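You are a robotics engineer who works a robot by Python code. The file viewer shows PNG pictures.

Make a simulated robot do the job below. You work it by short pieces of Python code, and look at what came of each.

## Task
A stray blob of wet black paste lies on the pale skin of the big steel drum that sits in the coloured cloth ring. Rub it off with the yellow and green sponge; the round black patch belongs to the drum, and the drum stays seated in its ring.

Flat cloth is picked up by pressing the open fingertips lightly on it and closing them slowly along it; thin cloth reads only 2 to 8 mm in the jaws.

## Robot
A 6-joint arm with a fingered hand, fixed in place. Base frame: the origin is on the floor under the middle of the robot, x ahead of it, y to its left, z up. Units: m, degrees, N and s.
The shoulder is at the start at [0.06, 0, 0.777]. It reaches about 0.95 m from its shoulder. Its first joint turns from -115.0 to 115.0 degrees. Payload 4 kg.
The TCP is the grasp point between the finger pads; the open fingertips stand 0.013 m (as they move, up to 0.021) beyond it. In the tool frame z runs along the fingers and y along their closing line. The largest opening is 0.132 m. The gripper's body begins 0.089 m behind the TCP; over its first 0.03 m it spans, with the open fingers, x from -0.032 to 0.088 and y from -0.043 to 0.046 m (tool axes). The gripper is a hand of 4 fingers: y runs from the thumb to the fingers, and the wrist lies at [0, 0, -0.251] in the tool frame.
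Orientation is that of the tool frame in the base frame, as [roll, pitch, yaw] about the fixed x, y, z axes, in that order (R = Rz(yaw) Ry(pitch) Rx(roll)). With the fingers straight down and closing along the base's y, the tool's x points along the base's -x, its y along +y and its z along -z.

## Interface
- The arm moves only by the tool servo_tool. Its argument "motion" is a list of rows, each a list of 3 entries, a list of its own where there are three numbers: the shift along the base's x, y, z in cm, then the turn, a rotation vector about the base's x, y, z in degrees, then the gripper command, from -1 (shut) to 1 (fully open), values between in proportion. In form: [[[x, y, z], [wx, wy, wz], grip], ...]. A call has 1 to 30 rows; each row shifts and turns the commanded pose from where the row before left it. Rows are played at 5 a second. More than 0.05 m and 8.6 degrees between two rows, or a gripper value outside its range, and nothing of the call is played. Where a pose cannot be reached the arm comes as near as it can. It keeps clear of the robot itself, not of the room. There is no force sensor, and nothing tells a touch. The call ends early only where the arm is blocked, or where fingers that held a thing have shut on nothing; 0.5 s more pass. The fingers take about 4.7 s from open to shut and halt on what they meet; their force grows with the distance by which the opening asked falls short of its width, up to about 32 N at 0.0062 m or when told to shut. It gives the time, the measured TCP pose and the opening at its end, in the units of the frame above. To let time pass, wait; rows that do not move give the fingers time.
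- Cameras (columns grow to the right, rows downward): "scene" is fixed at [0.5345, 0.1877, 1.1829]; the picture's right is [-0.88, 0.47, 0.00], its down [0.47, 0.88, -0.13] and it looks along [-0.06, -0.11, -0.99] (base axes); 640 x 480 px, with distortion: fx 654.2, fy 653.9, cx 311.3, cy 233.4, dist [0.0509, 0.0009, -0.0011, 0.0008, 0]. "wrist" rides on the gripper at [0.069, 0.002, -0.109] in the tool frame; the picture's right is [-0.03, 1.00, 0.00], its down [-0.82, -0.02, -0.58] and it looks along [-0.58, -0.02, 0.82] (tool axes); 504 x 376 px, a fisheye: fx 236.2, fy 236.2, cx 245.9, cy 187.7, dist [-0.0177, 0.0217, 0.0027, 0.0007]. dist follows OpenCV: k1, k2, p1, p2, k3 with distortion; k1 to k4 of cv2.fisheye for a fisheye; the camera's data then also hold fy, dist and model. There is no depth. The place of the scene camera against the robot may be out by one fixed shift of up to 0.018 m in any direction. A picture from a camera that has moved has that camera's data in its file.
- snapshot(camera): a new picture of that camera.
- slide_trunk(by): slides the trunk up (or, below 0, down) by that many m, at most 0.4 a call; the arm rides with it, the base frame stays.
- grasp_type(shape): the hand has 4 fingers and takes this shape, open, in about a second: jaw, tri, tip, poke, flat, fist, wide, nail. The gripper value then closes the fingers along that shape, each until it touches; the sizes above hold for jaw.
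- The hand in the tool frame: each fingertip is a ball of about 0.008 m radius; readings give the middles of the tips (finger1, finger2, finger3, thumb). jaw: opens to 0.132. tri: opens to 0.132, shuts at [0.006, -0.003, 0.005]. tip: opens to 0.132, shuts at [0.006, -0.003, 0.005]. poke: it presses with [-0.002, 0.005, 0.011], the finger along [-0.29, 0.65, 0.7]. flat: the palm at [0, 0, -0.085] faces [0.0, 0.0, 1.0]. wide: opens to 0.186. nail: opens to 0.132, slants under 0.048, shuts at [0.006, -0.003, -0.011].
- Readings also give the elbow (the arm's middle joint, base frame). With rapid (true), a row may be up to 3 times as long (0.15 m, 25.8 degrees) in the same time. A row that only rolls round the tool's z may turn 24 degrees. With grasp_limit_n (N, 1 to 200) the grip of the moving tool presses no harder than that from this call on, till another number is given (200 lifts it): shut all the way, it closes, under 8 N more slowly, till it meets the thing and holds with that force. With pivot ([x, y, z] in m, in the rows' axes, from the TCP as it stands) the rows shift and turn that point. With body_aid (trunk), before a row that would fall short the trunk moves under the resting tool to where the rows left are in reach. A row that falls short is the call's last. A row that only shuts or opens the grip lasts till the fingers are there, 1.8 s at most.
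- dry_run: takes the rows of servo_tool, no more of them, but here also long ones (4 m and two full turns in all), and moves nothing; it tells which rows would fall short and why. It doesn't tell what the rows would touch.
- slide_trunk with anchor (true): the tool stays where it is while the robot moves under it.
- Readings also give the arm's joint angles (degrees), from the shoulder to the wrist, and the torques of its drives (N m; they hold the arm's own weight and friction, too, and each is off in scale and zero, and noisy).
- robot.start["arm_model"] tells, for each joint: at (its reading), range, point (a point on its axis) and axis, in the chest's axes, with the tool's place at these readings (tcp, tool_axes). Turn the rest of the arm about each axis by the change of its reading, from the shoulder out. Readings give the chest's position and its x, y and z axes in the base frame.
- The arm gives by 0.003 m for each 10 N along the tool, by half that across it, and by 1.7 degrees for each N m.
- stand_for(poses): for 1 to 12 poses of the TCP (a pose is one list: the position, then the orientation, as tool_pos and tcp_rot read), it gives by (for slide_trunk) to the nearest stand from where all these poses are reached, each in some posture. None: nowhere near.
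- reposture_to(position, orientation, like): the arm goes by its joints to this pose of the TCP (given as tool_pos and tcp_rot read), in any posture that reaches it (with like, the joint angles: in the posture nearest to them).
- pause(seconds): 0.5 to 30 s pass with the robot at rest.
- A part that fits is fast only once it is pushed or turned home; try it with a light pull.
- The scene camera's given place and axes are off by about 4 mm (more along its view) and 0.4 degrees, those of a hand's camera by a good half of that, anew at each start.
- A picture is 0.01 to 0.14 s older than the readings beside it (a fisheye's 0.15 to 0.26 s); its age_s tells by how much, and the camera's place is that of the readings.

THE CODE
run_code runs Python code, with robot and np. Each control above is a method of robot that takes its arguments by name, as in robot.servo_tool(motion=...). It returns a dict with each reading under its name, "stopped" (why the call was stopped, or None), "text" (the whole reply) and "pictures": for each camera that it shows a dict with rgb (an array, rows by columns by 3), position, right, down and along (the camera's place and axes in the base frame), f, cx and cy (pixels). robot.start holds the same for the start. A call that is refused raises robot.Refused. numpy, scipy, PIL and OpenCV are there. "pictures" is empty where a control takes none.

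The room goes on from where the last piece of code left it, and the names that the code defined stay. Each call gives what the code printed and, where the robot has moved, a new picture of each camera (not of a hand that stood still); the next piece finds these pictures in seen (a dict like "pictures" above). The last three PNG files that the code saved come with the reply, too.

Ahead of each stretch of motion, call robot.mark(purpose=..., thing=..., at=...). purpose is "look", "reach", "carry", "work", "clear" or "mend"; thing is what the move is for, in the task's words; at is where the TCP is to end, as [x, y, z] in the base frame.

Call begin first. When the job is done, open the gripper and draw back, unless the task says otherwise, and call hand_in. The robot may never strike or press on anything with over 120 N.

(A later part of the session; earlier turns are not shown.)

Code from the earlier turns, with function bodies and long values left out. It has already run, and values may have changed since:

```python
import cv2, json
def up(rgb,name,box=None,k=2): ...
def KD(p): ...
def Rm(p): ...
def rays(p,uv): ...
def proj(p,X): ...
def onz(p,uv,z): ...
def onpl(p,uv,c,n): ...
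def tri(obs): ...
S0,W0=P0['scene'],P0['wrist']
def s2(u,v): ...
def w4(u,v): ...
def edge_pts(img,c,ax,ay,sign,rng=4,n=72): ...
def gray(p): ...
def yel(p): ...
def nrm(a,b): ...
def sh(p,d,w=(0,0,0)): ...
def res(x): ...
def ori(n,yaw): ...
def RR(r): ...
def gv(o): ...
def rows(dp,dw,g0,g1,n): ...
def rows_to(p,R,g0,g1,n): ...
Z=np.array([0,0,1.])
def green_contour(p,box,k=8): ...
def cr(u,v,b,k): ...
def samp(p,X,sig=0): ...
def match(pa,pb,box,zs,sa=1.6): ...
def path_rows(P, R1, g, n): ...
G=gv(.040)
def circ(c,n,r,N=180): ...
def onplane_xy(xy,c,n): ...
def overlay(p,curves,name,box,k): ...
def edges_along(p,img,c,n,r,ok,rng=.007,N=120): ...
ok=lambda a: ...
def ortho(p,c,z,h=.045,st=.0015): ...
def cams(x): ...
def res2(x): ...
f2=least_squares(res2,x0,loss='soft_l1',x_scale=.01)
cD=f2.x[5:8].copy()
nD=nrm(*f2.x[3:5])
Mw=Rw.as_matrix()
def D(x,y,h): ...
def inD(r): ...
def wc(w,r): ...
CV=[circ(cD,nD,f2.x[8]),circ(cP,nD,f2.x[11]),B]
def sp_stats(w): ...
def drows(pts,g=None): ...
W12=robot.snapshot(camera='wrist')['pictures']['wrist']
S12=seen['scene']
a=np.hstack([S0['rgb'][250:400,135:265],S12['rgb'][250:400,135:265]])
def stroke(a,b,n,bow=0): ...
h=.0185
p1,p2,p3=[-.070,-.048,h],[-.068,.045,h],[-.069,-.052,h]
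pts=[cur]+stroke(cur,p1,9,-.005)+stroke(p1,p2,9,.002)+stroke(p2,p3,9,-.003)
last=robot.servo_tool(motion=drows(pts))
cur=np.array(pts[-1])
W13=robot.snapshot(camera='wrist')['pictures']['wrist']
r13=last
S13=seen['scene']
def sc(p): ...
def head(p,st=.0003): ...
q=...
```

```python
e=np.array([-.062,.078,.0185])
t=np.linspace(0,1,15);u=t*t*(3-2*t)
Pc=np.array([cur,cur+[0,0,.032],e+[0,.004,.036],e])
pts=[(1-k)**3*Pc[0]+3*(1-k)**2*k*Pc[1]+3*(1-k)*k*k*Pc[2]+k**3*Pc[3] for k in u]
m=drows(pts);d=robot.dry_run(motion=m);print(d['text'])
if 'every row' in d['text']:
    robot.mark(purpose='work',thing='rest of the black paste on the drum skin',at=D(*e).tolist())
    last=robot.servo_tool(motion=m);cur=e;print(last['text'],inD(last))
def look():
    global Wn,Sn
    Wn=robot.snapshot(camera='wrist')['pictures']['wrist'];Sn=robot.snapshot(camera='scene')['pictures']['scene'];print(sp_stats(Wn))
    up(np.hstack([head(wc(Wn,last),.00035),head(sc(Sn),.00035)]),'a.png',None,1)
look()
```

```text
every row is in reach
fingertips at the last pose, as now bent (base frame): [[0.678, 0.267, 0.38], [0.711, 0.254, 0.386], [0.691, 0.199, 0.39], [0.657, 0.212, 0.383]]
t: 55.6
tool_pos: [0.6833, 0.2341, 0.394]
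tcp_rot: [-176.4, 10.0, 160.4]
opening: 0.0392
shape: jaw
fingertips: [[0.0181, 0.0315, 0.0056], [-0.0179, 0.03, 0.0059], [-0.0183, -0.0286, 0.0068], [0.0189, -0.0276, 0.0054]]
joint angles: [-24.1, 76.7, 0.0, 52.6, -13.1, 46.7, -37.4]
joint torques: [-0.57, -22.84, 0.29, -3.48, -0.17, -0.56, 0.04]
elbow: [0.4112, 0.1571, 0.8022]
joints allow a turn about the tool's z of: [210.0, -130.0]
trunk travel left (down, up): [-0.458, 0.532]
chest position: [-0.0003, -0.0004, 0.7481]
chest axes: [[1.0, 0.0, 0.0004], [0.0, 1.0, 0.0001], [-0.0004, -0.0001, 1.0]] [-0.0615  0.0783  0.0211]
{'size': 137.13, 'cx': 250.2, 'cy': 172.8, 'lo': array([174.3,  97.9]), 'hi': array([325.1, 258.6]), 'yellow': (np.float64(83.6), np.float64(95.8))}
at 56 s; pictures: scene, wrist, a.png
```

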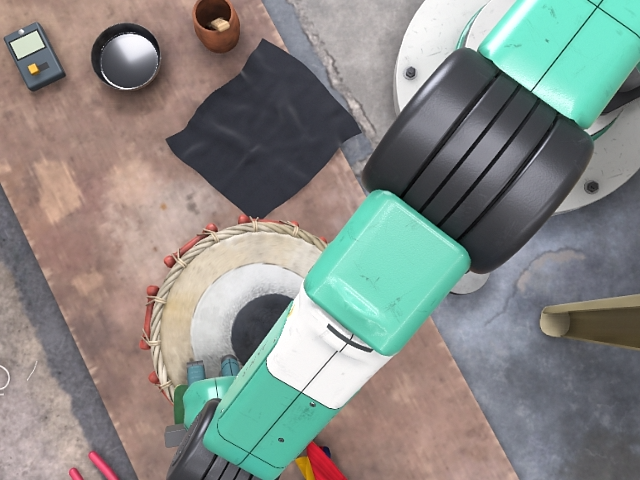

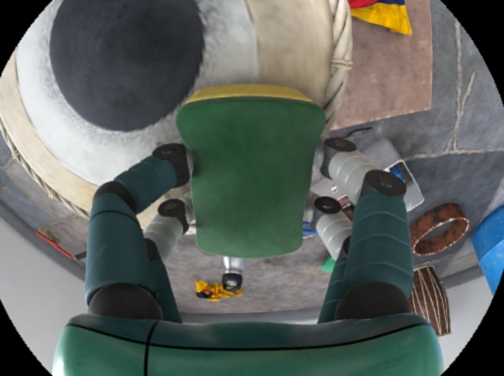

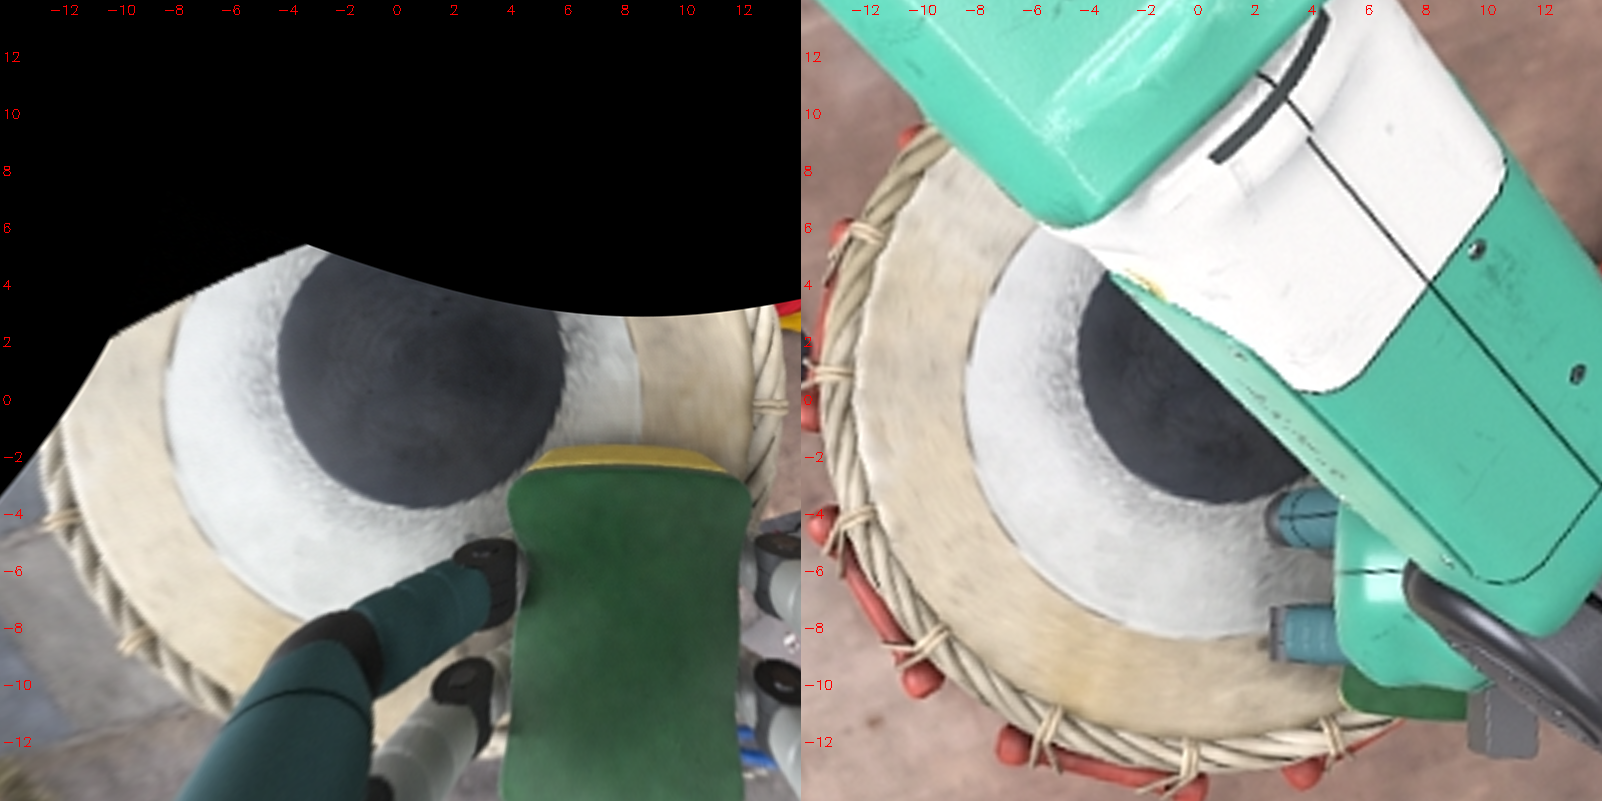

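```python
h=.018
loop=[[-.062+.008*np.sin(a),.078-.007*(1-np.cos(a)),h] for a in np.linspace(0,2*np.pi,9)[1:]]
p4=[-.073,-.035,h]
pts=[cur]+loop+stroke(loop[-1],p4,14,-.003)
robot.mark(purpose='work',thing='rest of the black paste on the drum skin',at=D(*p4).tolist())
last=robot.servo_tool(motion=drows(pts));cur=np.array(pts[-1]);print(last['text'],inD(last))
look()
```

```text
t: 60.3
tool_pos: [0.6564, 0.1249, 0.4002]
tcp_rot: [-176.6, 10.0, 160.5]
opening: 0.0392
shape: jaw
fingertips: [[0.0181, 0.0315, 0.0056], [-0.0179, 0.03, 0.0059], [-0.0175, -0.0275, 0.0063], [0.0183, -0.0273, 0.0061]]
joint angles: [-15.3, 66.7, 0.0, 77.0, -16.7, 31.1, -40.9]
joint torques: [1.32, -20.14, 0.04, -2.12, -0.36, 0.2, -0.01]
elbow: [0.4196, 0.0999, 0.8686]
joints allow a turn about the tool's z of: [210.0, -130.0]
trunk travel left (down, up): [-0.458, 0.532]
chest position: [-0.0003, -0.0003, 0.748]
chest axes: [[1.0, 0.0, 0.0003], [0.0, 1.0, 0.0], [-0.0003, 0.0, 1.0]] [-0.0733 -0.0337  0.0182]
{'size': 137.58, 'cx': 250.82, 'cy': 173.39, 'lo': array([175.7,  98.2]), 'hi': array([327.3, 259.7]), 'yellow': (np.float64(84.5), np.float64(96.5))}
at 61 s; pictures: scene, wrist, a.png
```

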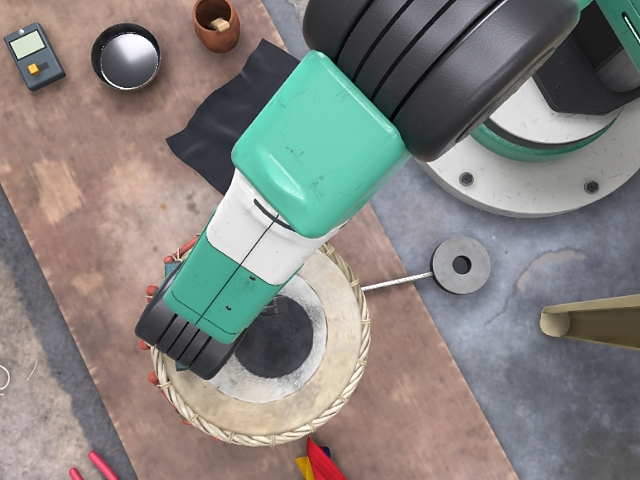

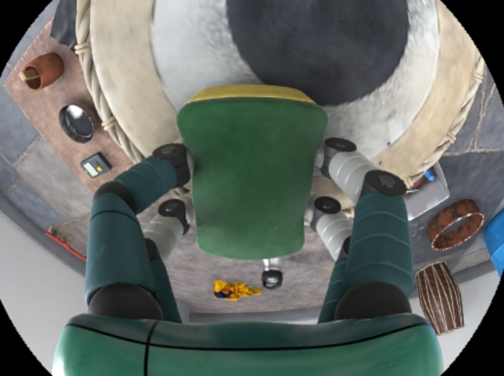

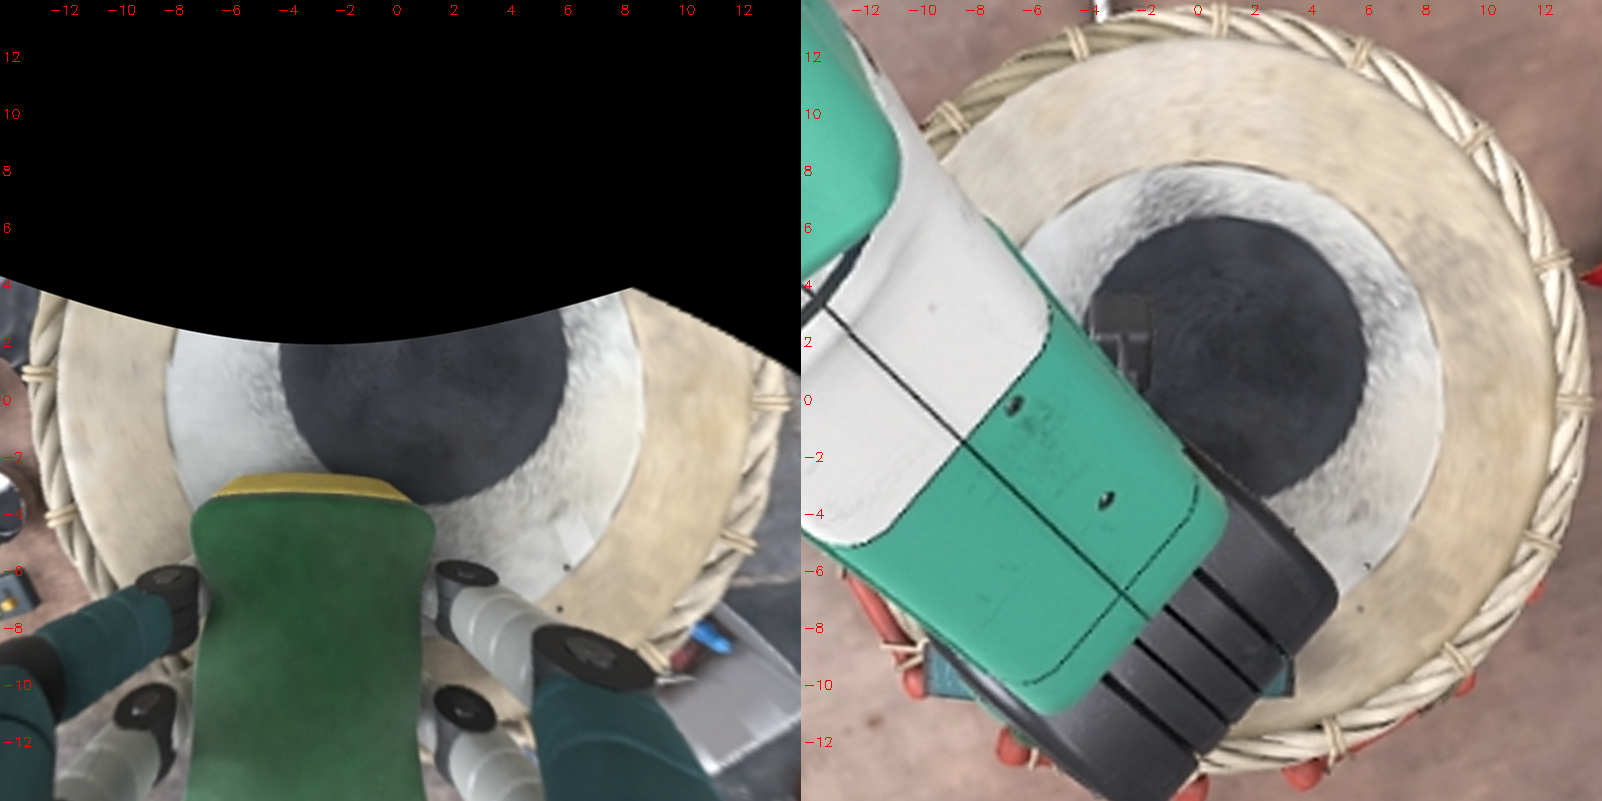

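```python
last=robot.pause(seconds=4);look()
```

```text
{'size': 137.48, 'cx': 250.87, 'cy': 173.39, 'lo': array([175.8,  98.2]), 'hi': array([326.9, 259.7]), 'yellow': (np.float64(84.4), np.float64(96.5))}
at 65 s; pictures: scene, wrist, a.png
```

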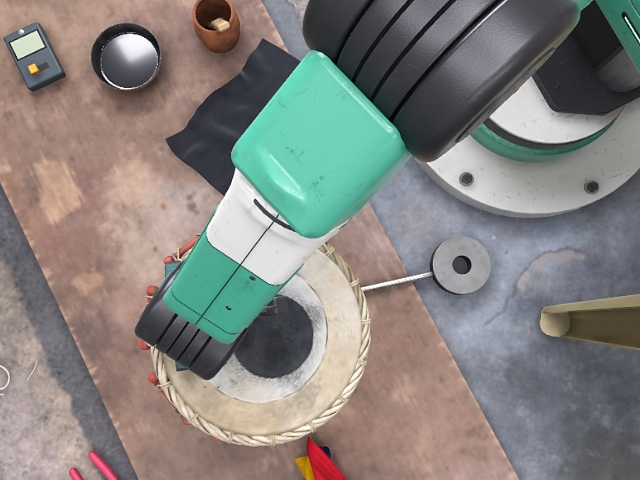

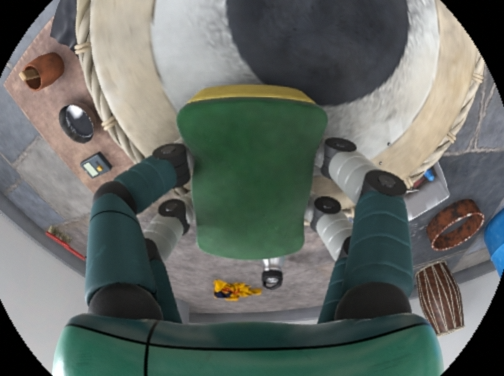

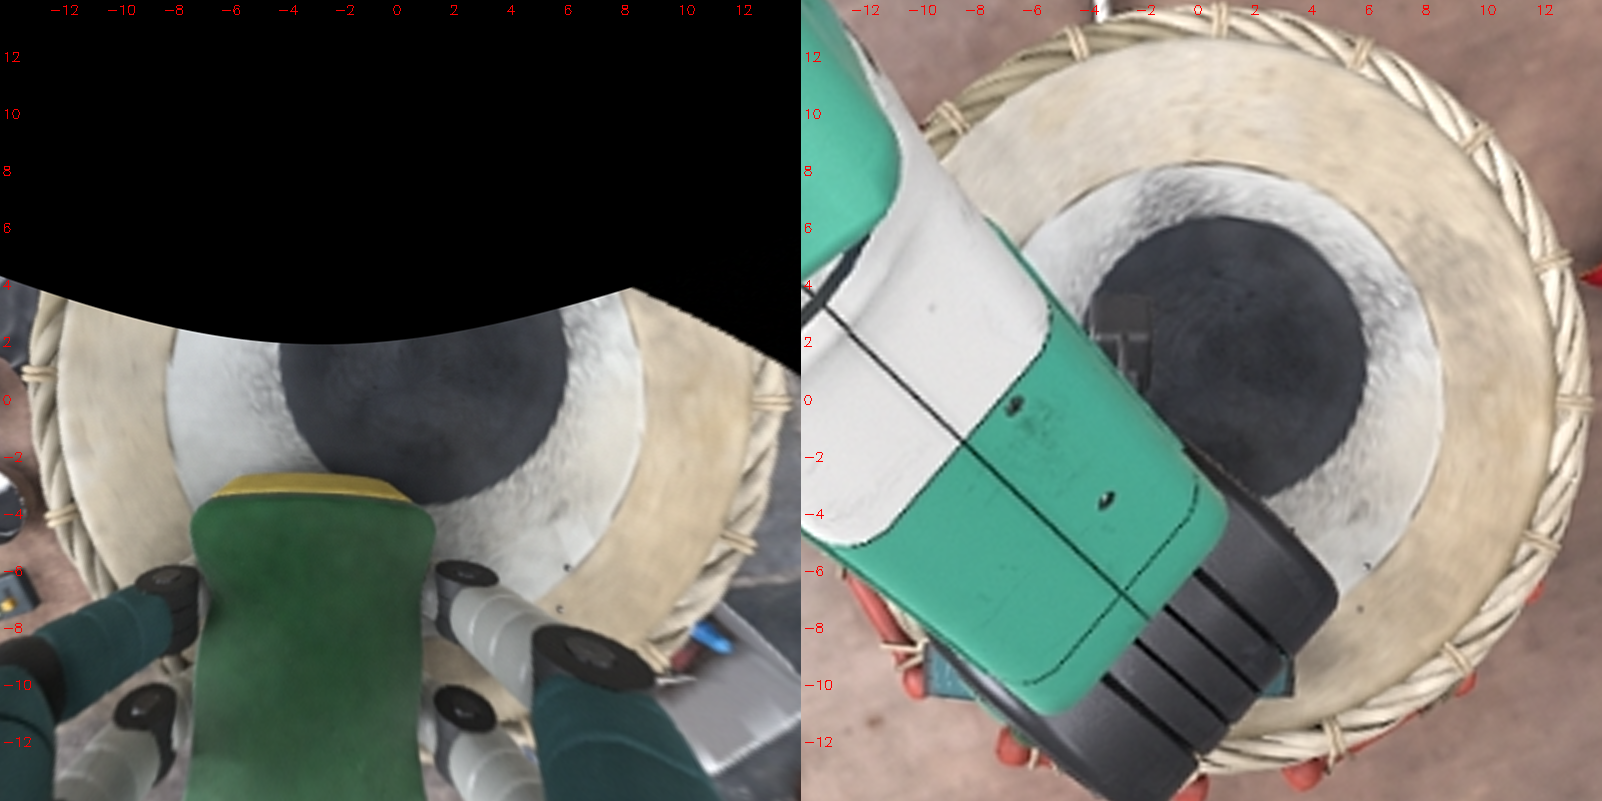

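```python
p5=[-.065,.062,.018]
pts=[cur]+stroke(cur,p5,11,-.002)
robot.mark(purpose='work',thing='last specks of black paste on the drum skin',at=D(*p5).tolist())
last=robot.servo_tool(motion=drows(pts));cur=np.array(pts[-1]);print(last['text'],inD(last))
look()
```

```text
t: 67.5
tool_pos: [0.6813, 0.2159, 0.393]
tcp_rot: [-176.2, 10.0, 160.5]
opening: 0.0393
shape: jaw
fingertips: [[0.0184, 0.0299, 0.006], [-0.0179, 0.03, 0.0059], [-0.018, -0.0288, 0.006], [0.0177, -0.0276, 0.0061]]
joint angles: [-22.8, 75.1, 0.0, 56.7, -13.6, 44.1, -37.9]
joint torques: [-0.37, -21.89, 0.7, -5.0, 0.16, -0.53, -0.1]
elbow: [0.4157, 0.1494, 0.8113]
joints allow a turn about the tool's z of: [210.0, -130.0]
trunk travel left (down, up): [-0.458, 0.532]
chest position: [-0.0003, -0.0003, 0.748]
chest axes: [[1.0, 0.0, 0.0004], [0.0, 1.0, 0.0001], [-0.0004, -0.0001, 1.0]] [-0.0655  0.0606  0.0183]
{'size': 137.13, 'cx': 250.72, 'cy': 174.13, 'lo': array([174.1,  99.2]), 'hi': array([325.7, 260.6]), 'yellow': (np.float64(84.6), np.float64(97.3))}
at 68 s; pictures: scene, wrist, a.png
```

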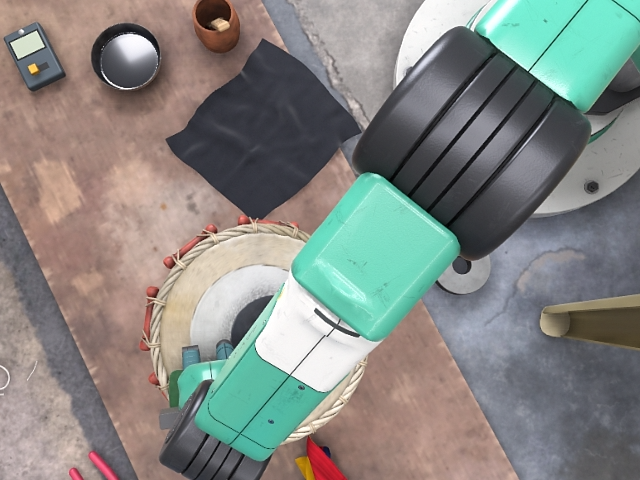

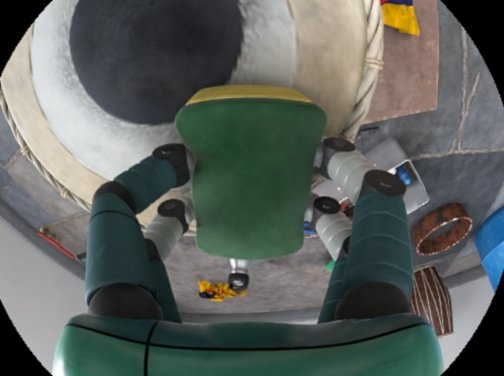

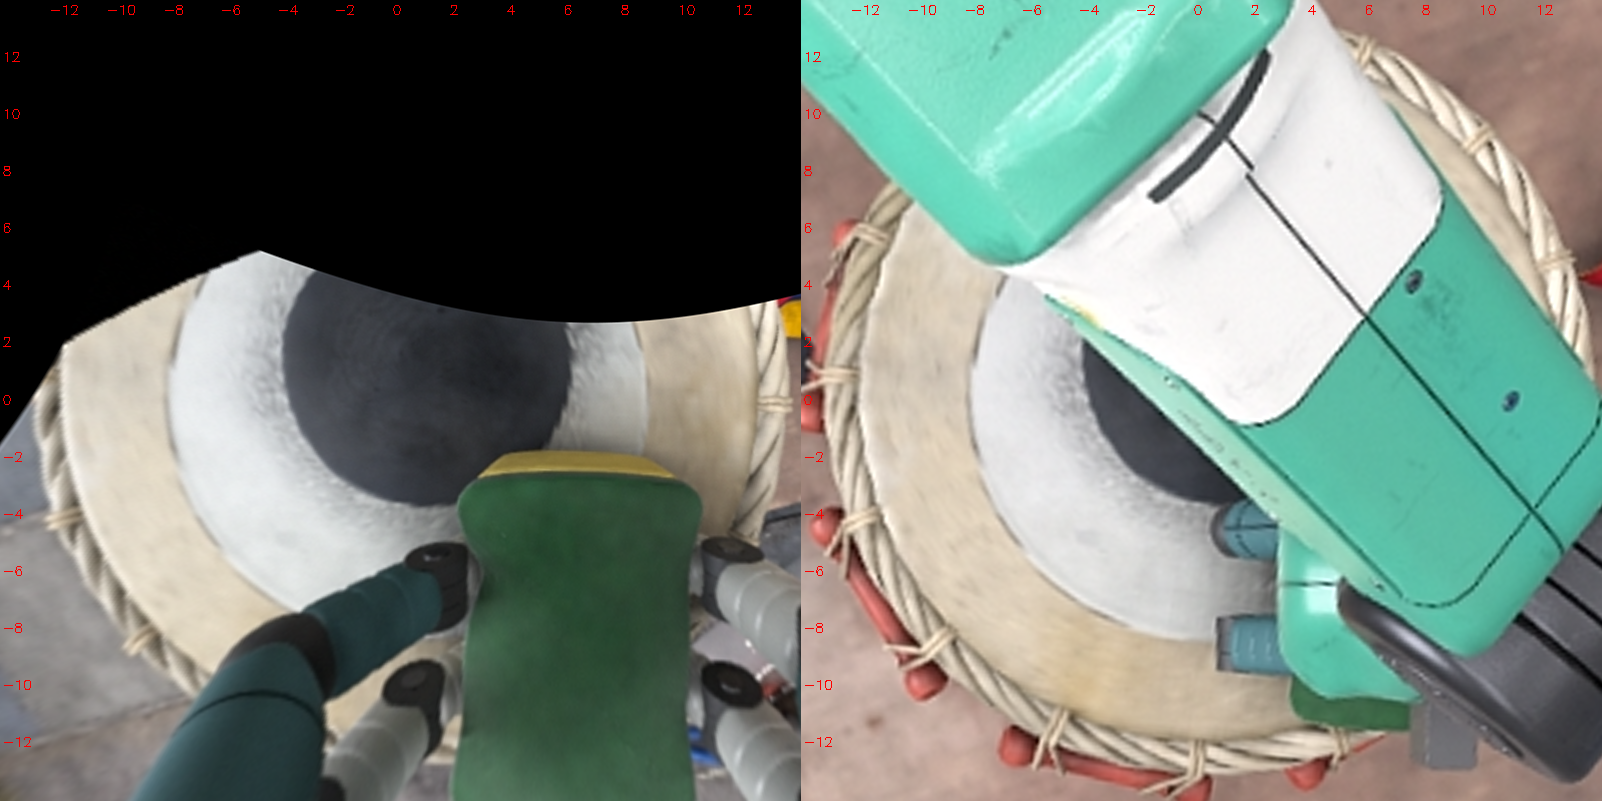

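```python
pts=[cur,[-.0655,.059,.0185],[-.066,.052,.0185],[-.067,.042,.0185],[-.069,.030,.0185],[-.070,.017,.020],[-.071,.003,.026],[-.072,-.013,.036]]
m=drows(pts)
p=np.array(last['tool_pos'])+D(*pts[-1])-D(*pts[0]);E=np.array([.699,-.166,.44])
v=D(*pts[-1])-D(*pts[-2]);n_=13
t=np.linspace(0,1,n_+1);Pc=[p,p+v*n_/3,E+[0,.02,.005],E]
X=np.array([(1-k)**3*Pc[0]+3*(1-k)**2*k*Pc[1]+3*(1-k)*k*k*Pc[2]+k**3*Pc[3] for k in t])
print(((X-cD)@Mw*[1,1,-1]).round(3))
dw=np.degrees((ori(Z,145)*RR(last).inv()).as_rotvec());u=t*t*(3-2*t)
m2=[[(a*100).tolist(),(dw*b).tolist(),G] for a,b in zip(np.diff(X,axis=0),np.diff(u))]
d=robot.dry_run(motion=m+m2);print(d['text'])
if 'every row' in d['text']:
    robot.mark(purpose='carry',thing='yellow and green sponge',at=[.699,-.166,.031])
    last=robot.servo_tool(motion=m+m2);print(last['text'])
    Sn=robot.snapshot(camera='scene')['pictures']['scene']
    up(np.hstack([head(sc(S0),.00035),head(sc(Sn),.00035)]),'a.png',None,1)
```

```text
[[-0.072 -0.014  0.036]
 [-0.076 -0.032  0.045]
 [-0.083 -0.054  0.05 ]
 [-0.093 -0.078  0.052]
 [-0.105 -0.105  0.053]
 [-0.12  -0.132  0.051]
 [-0.135 -0.16   0.048]
 [-0.151 -0.187  0.043]
 [-0.167 -0.213  0.038]
 [-0.181 -0.237  0.033]
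 [-0.194 -0.258  0.028]
 [-0.204 -0.275  0.023]
 [-0.211 -0.287  0.019]
 [-0.215 -0.294  0.017]]
every row is in reach
fingertips at the last pose, as now bent (base frame): [[0.701, -0.13, 0.432], [0.731, -0.151, 0.432], [0.697, -0.199, 0.432], [0.668, -0.178, 0.432]]
t: 71.9
tool_pos: [0.6981, -0.1645, 0.437]
tcp_rot: [179.9, 0.2, 145.2]
opening: 0.0392
shape: jaw
fingertips: [[0.018, 0.0316, 0.0061], [-0.0179, 0.03, 0.0059], [-0.018, -0.0288, 0.006], [0.0177, -0.0276, 0.0061]]
joint angles: [14.5, 74.2, 0.0, 48.1, 0.0, 57.5, -69.7]
joint torques: [0.0, -24.77, 0.03, -5.29, -0.03, -0.18, -0.02]
elbow: [0.4353, -0.0933, 0.8162]
joints allow a turn about the tool's z of: [240.0, -100.0]
trunk travel left (down, up): [-0.458, 0.532]
chest position: [-0.0001, -0.0003, 0.748]
chest axes: [[1.0, 0.0, 0.0001], [0.0, 1.0, 0.0], [-0.0001, 0.0, 1.0]]
at 72 s; pictures: scene, wrist, a.png
```

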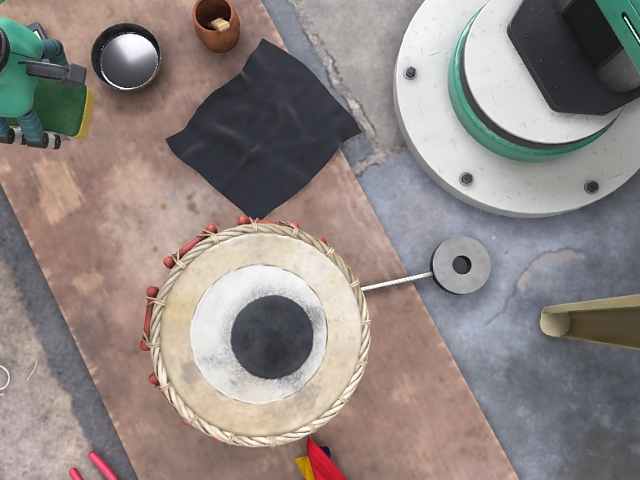

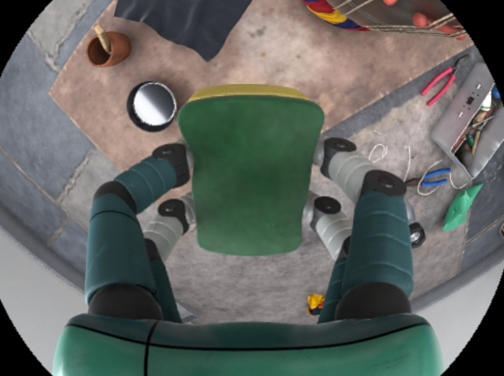

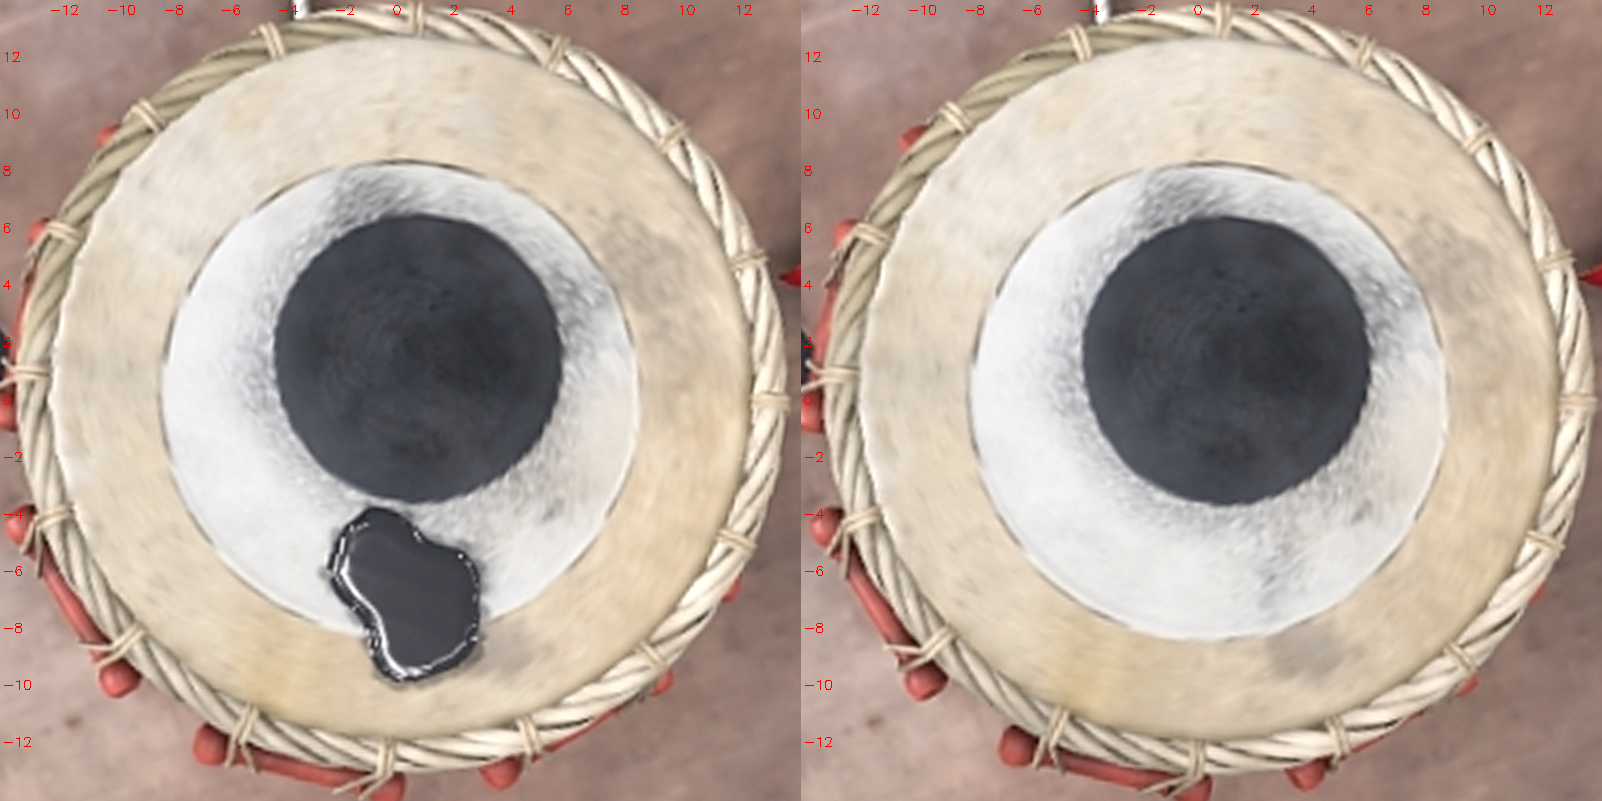

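```python
robot.mark(purpose='carry',thing='yellow and green sponge',at=[.699,-.166,.0305])
last=robot.slide_trunk(by=-.33);print(last['tool_pos'],last['stopped'],last['opening'])
if not last['stopped']:
    last=robot.servo_tool(motion=rows(np.array([.699,-.166,.0305])-last['tool_pos'],[0,0,0],G,G,7));print(last['tool_pos'],last['stopped'],last['opening'])
    robot.mark(purpose='clear',thing='yellow and green sponge',at=[.68,-.162,.17])
    last=robot.servo_tool(motion=[[[0,0,0],[0,0,0],gv(.095)]]+rows([-.019,.004,.14],[0,0,0],gv(.095),1,8));print(last['text'])
Sn=robot.snapshot(camera='scene')['pictures']['scene']
a=head(sc(S0),.00035);b=head(sc(Sn),.00035)
ga,gb=[cv2.cvtColor(i,cv2.COLOR_RGB2GRAY).astype(np.float32) for i in(a,b)]
mask=np.zeros(ga.shape,np.uint8);cv2.circle(mask,(400,400),365,255,-1);cv2.circle(mask,(405,595),115,0,-1)
_,Wm=cv2.findTransformECC(ga,gb,np.array([[1,0,6],[0,1,2]],np.float32),cv2.MOTION_EUCLIDEAN,(3,100,1e-6),mask,5);print(Wm)
b2=cv2.warpAffine(gb,Wm,gb.shape[::-1],flags=cv2.INTER_LINEAR+cv2.WARP_INVERSE_MAP)
rt=b2/(ga+1);rt/=np.median(rt[mask>0])
up(np.hstack([b,np.dstack([((rt-1)*400+128).clip(0,255).astype(np.uint8)]*3)]),'a.png',None,1)
```

```text
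[0.6995, -0.1656, 0.108] None 0.0392
[0.6991, -0.1658, 0.0299] None 0.0392
t: 80.9
tool_pos: [0.6795, -0.1614, 0.1694]
tcp_rot: [179.9, 0.3, 145.2]
opening: 0.1312
shape: jaw
fingertips: [[0.018, 0.0742, 0.0054], [-0.0175, 0.0753, 0.0044], [-0.0186, -0.074, 0.0052], [0.0185, -0.0742, 0.0053]]
joint angles: [14.6, 64.3, 0.0, 58.9, -0.1, 56.5, -69.8]
joint torques: [0.05, -23.36, 0.38, -5.54, -0.02, -0.14, -0.08]
elbow: [0.4183, -0.0914, 0.5562]
joints allow a turn about the tool's z of: [240.0, -100.0]
trunk travel left (down, up): [-0.128, 0.862]
chest position: [-0.0005, 0.0, 0.4208]
chest axes: [[1.0, 0.0, 0.0], [0.0, 1.0, 0.0], [0.0, 0.0, 1.0]]
[[ 0.99999386  0.00350961  5.9747553 ]
 [-0.00350961  0.99999386  3.3833961 ]]
at 81 s; pictures: scene, wrist, a.png
```

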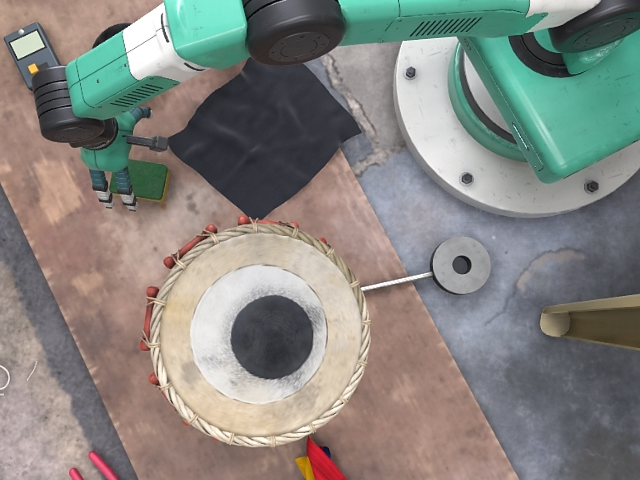

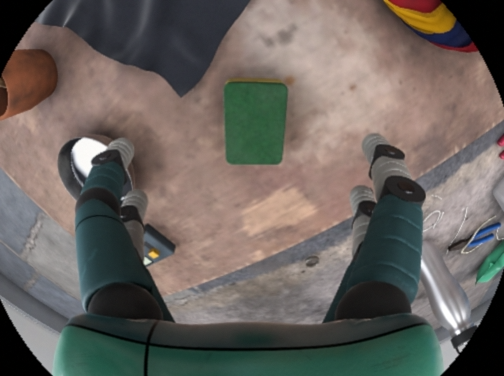

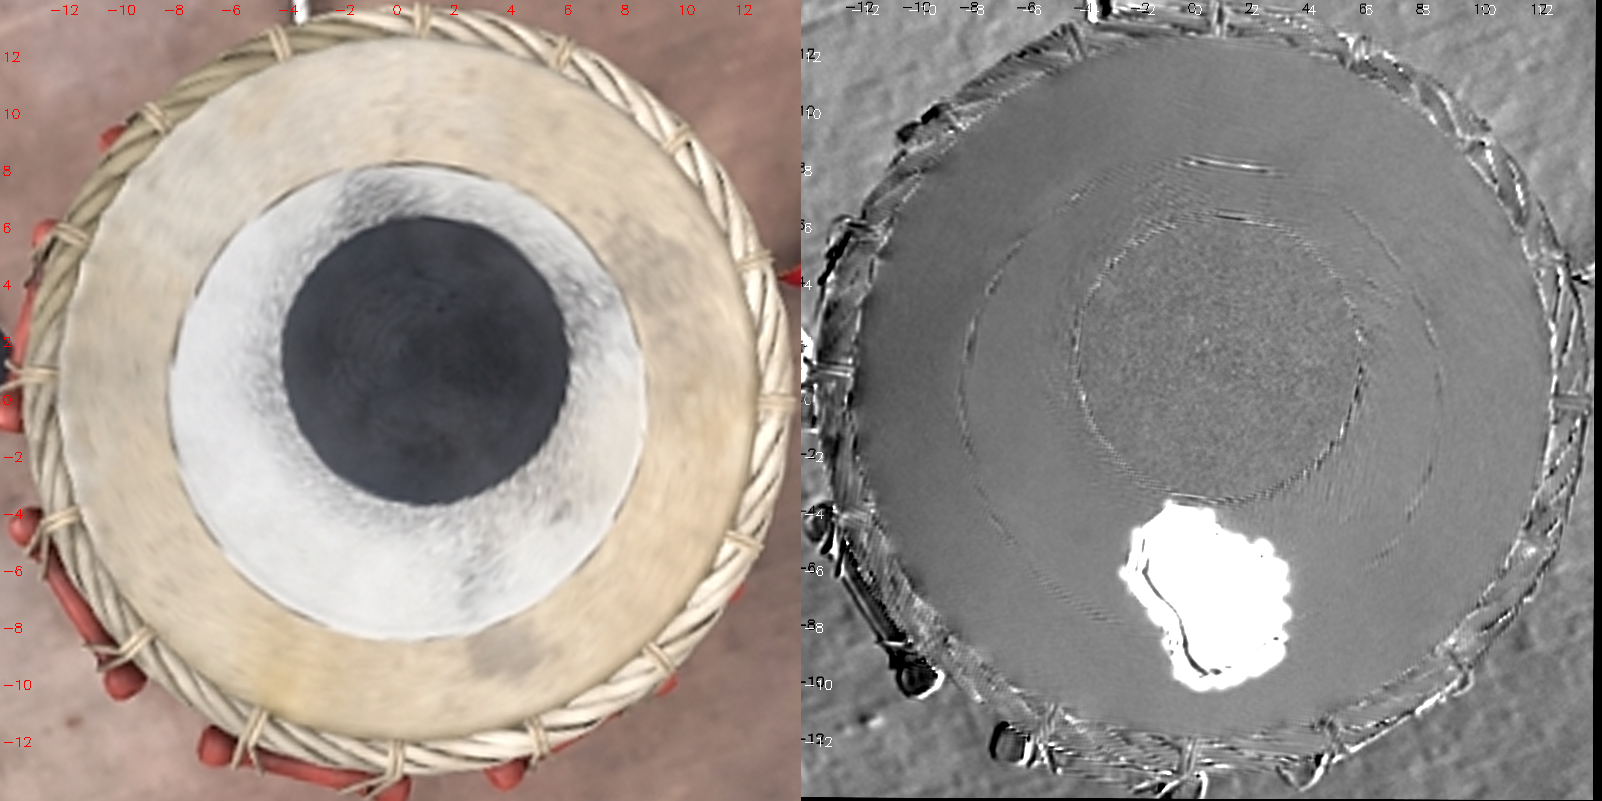

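```python
up(np.hstack([S0['rgb'][140:480,90:330],seen['scene']['rgb'][140:480,90:330]]),'a.png',None,3)
up(seen['wrist']['rgb'],'b.png',(180,10,400,190),5)
X=(onz(seen['wrist'],green_contour(seen['wrist'],(210,70,300,175)),.045)[:,:2]*1000).astype(np.float32);print(cv2.minAreaRect(X))
```

```text
((700.1084594726562, -164.35775756835938), (63.5302619934082, 93.30377197265625), 53.38529586791992)
at 81 s; pictures: a.png, b.png
```

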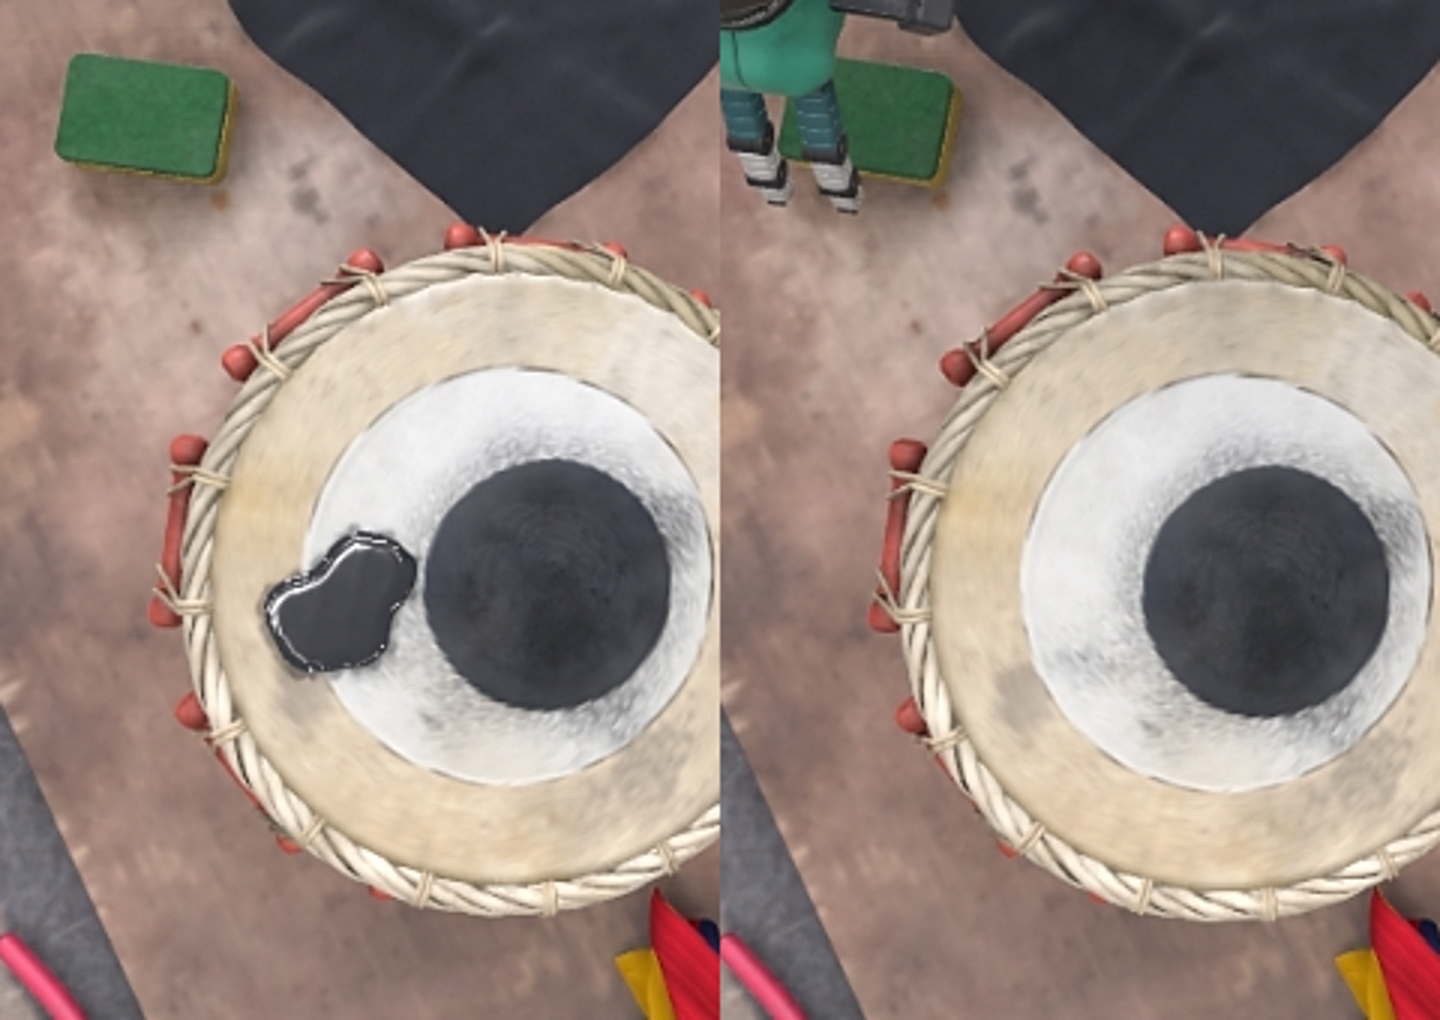

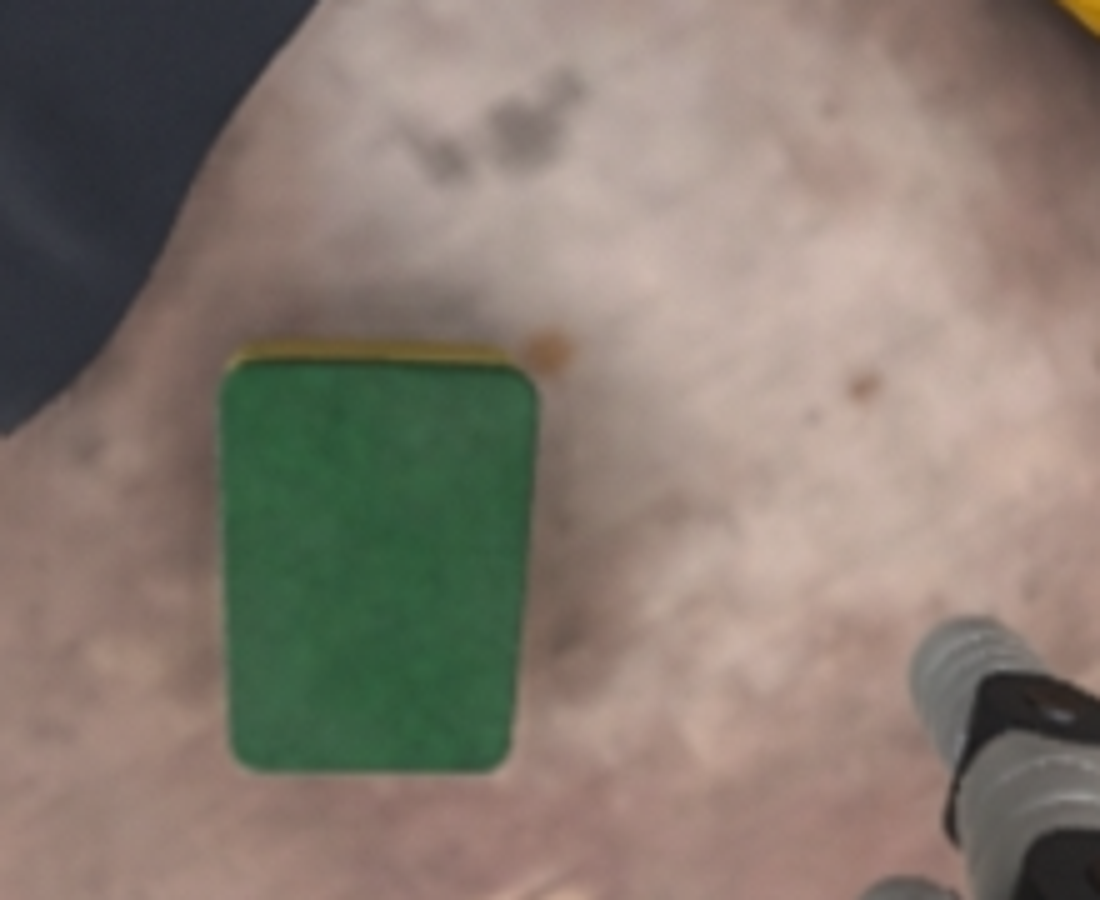

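Request:
hand_in()

```text
Handed in.
```

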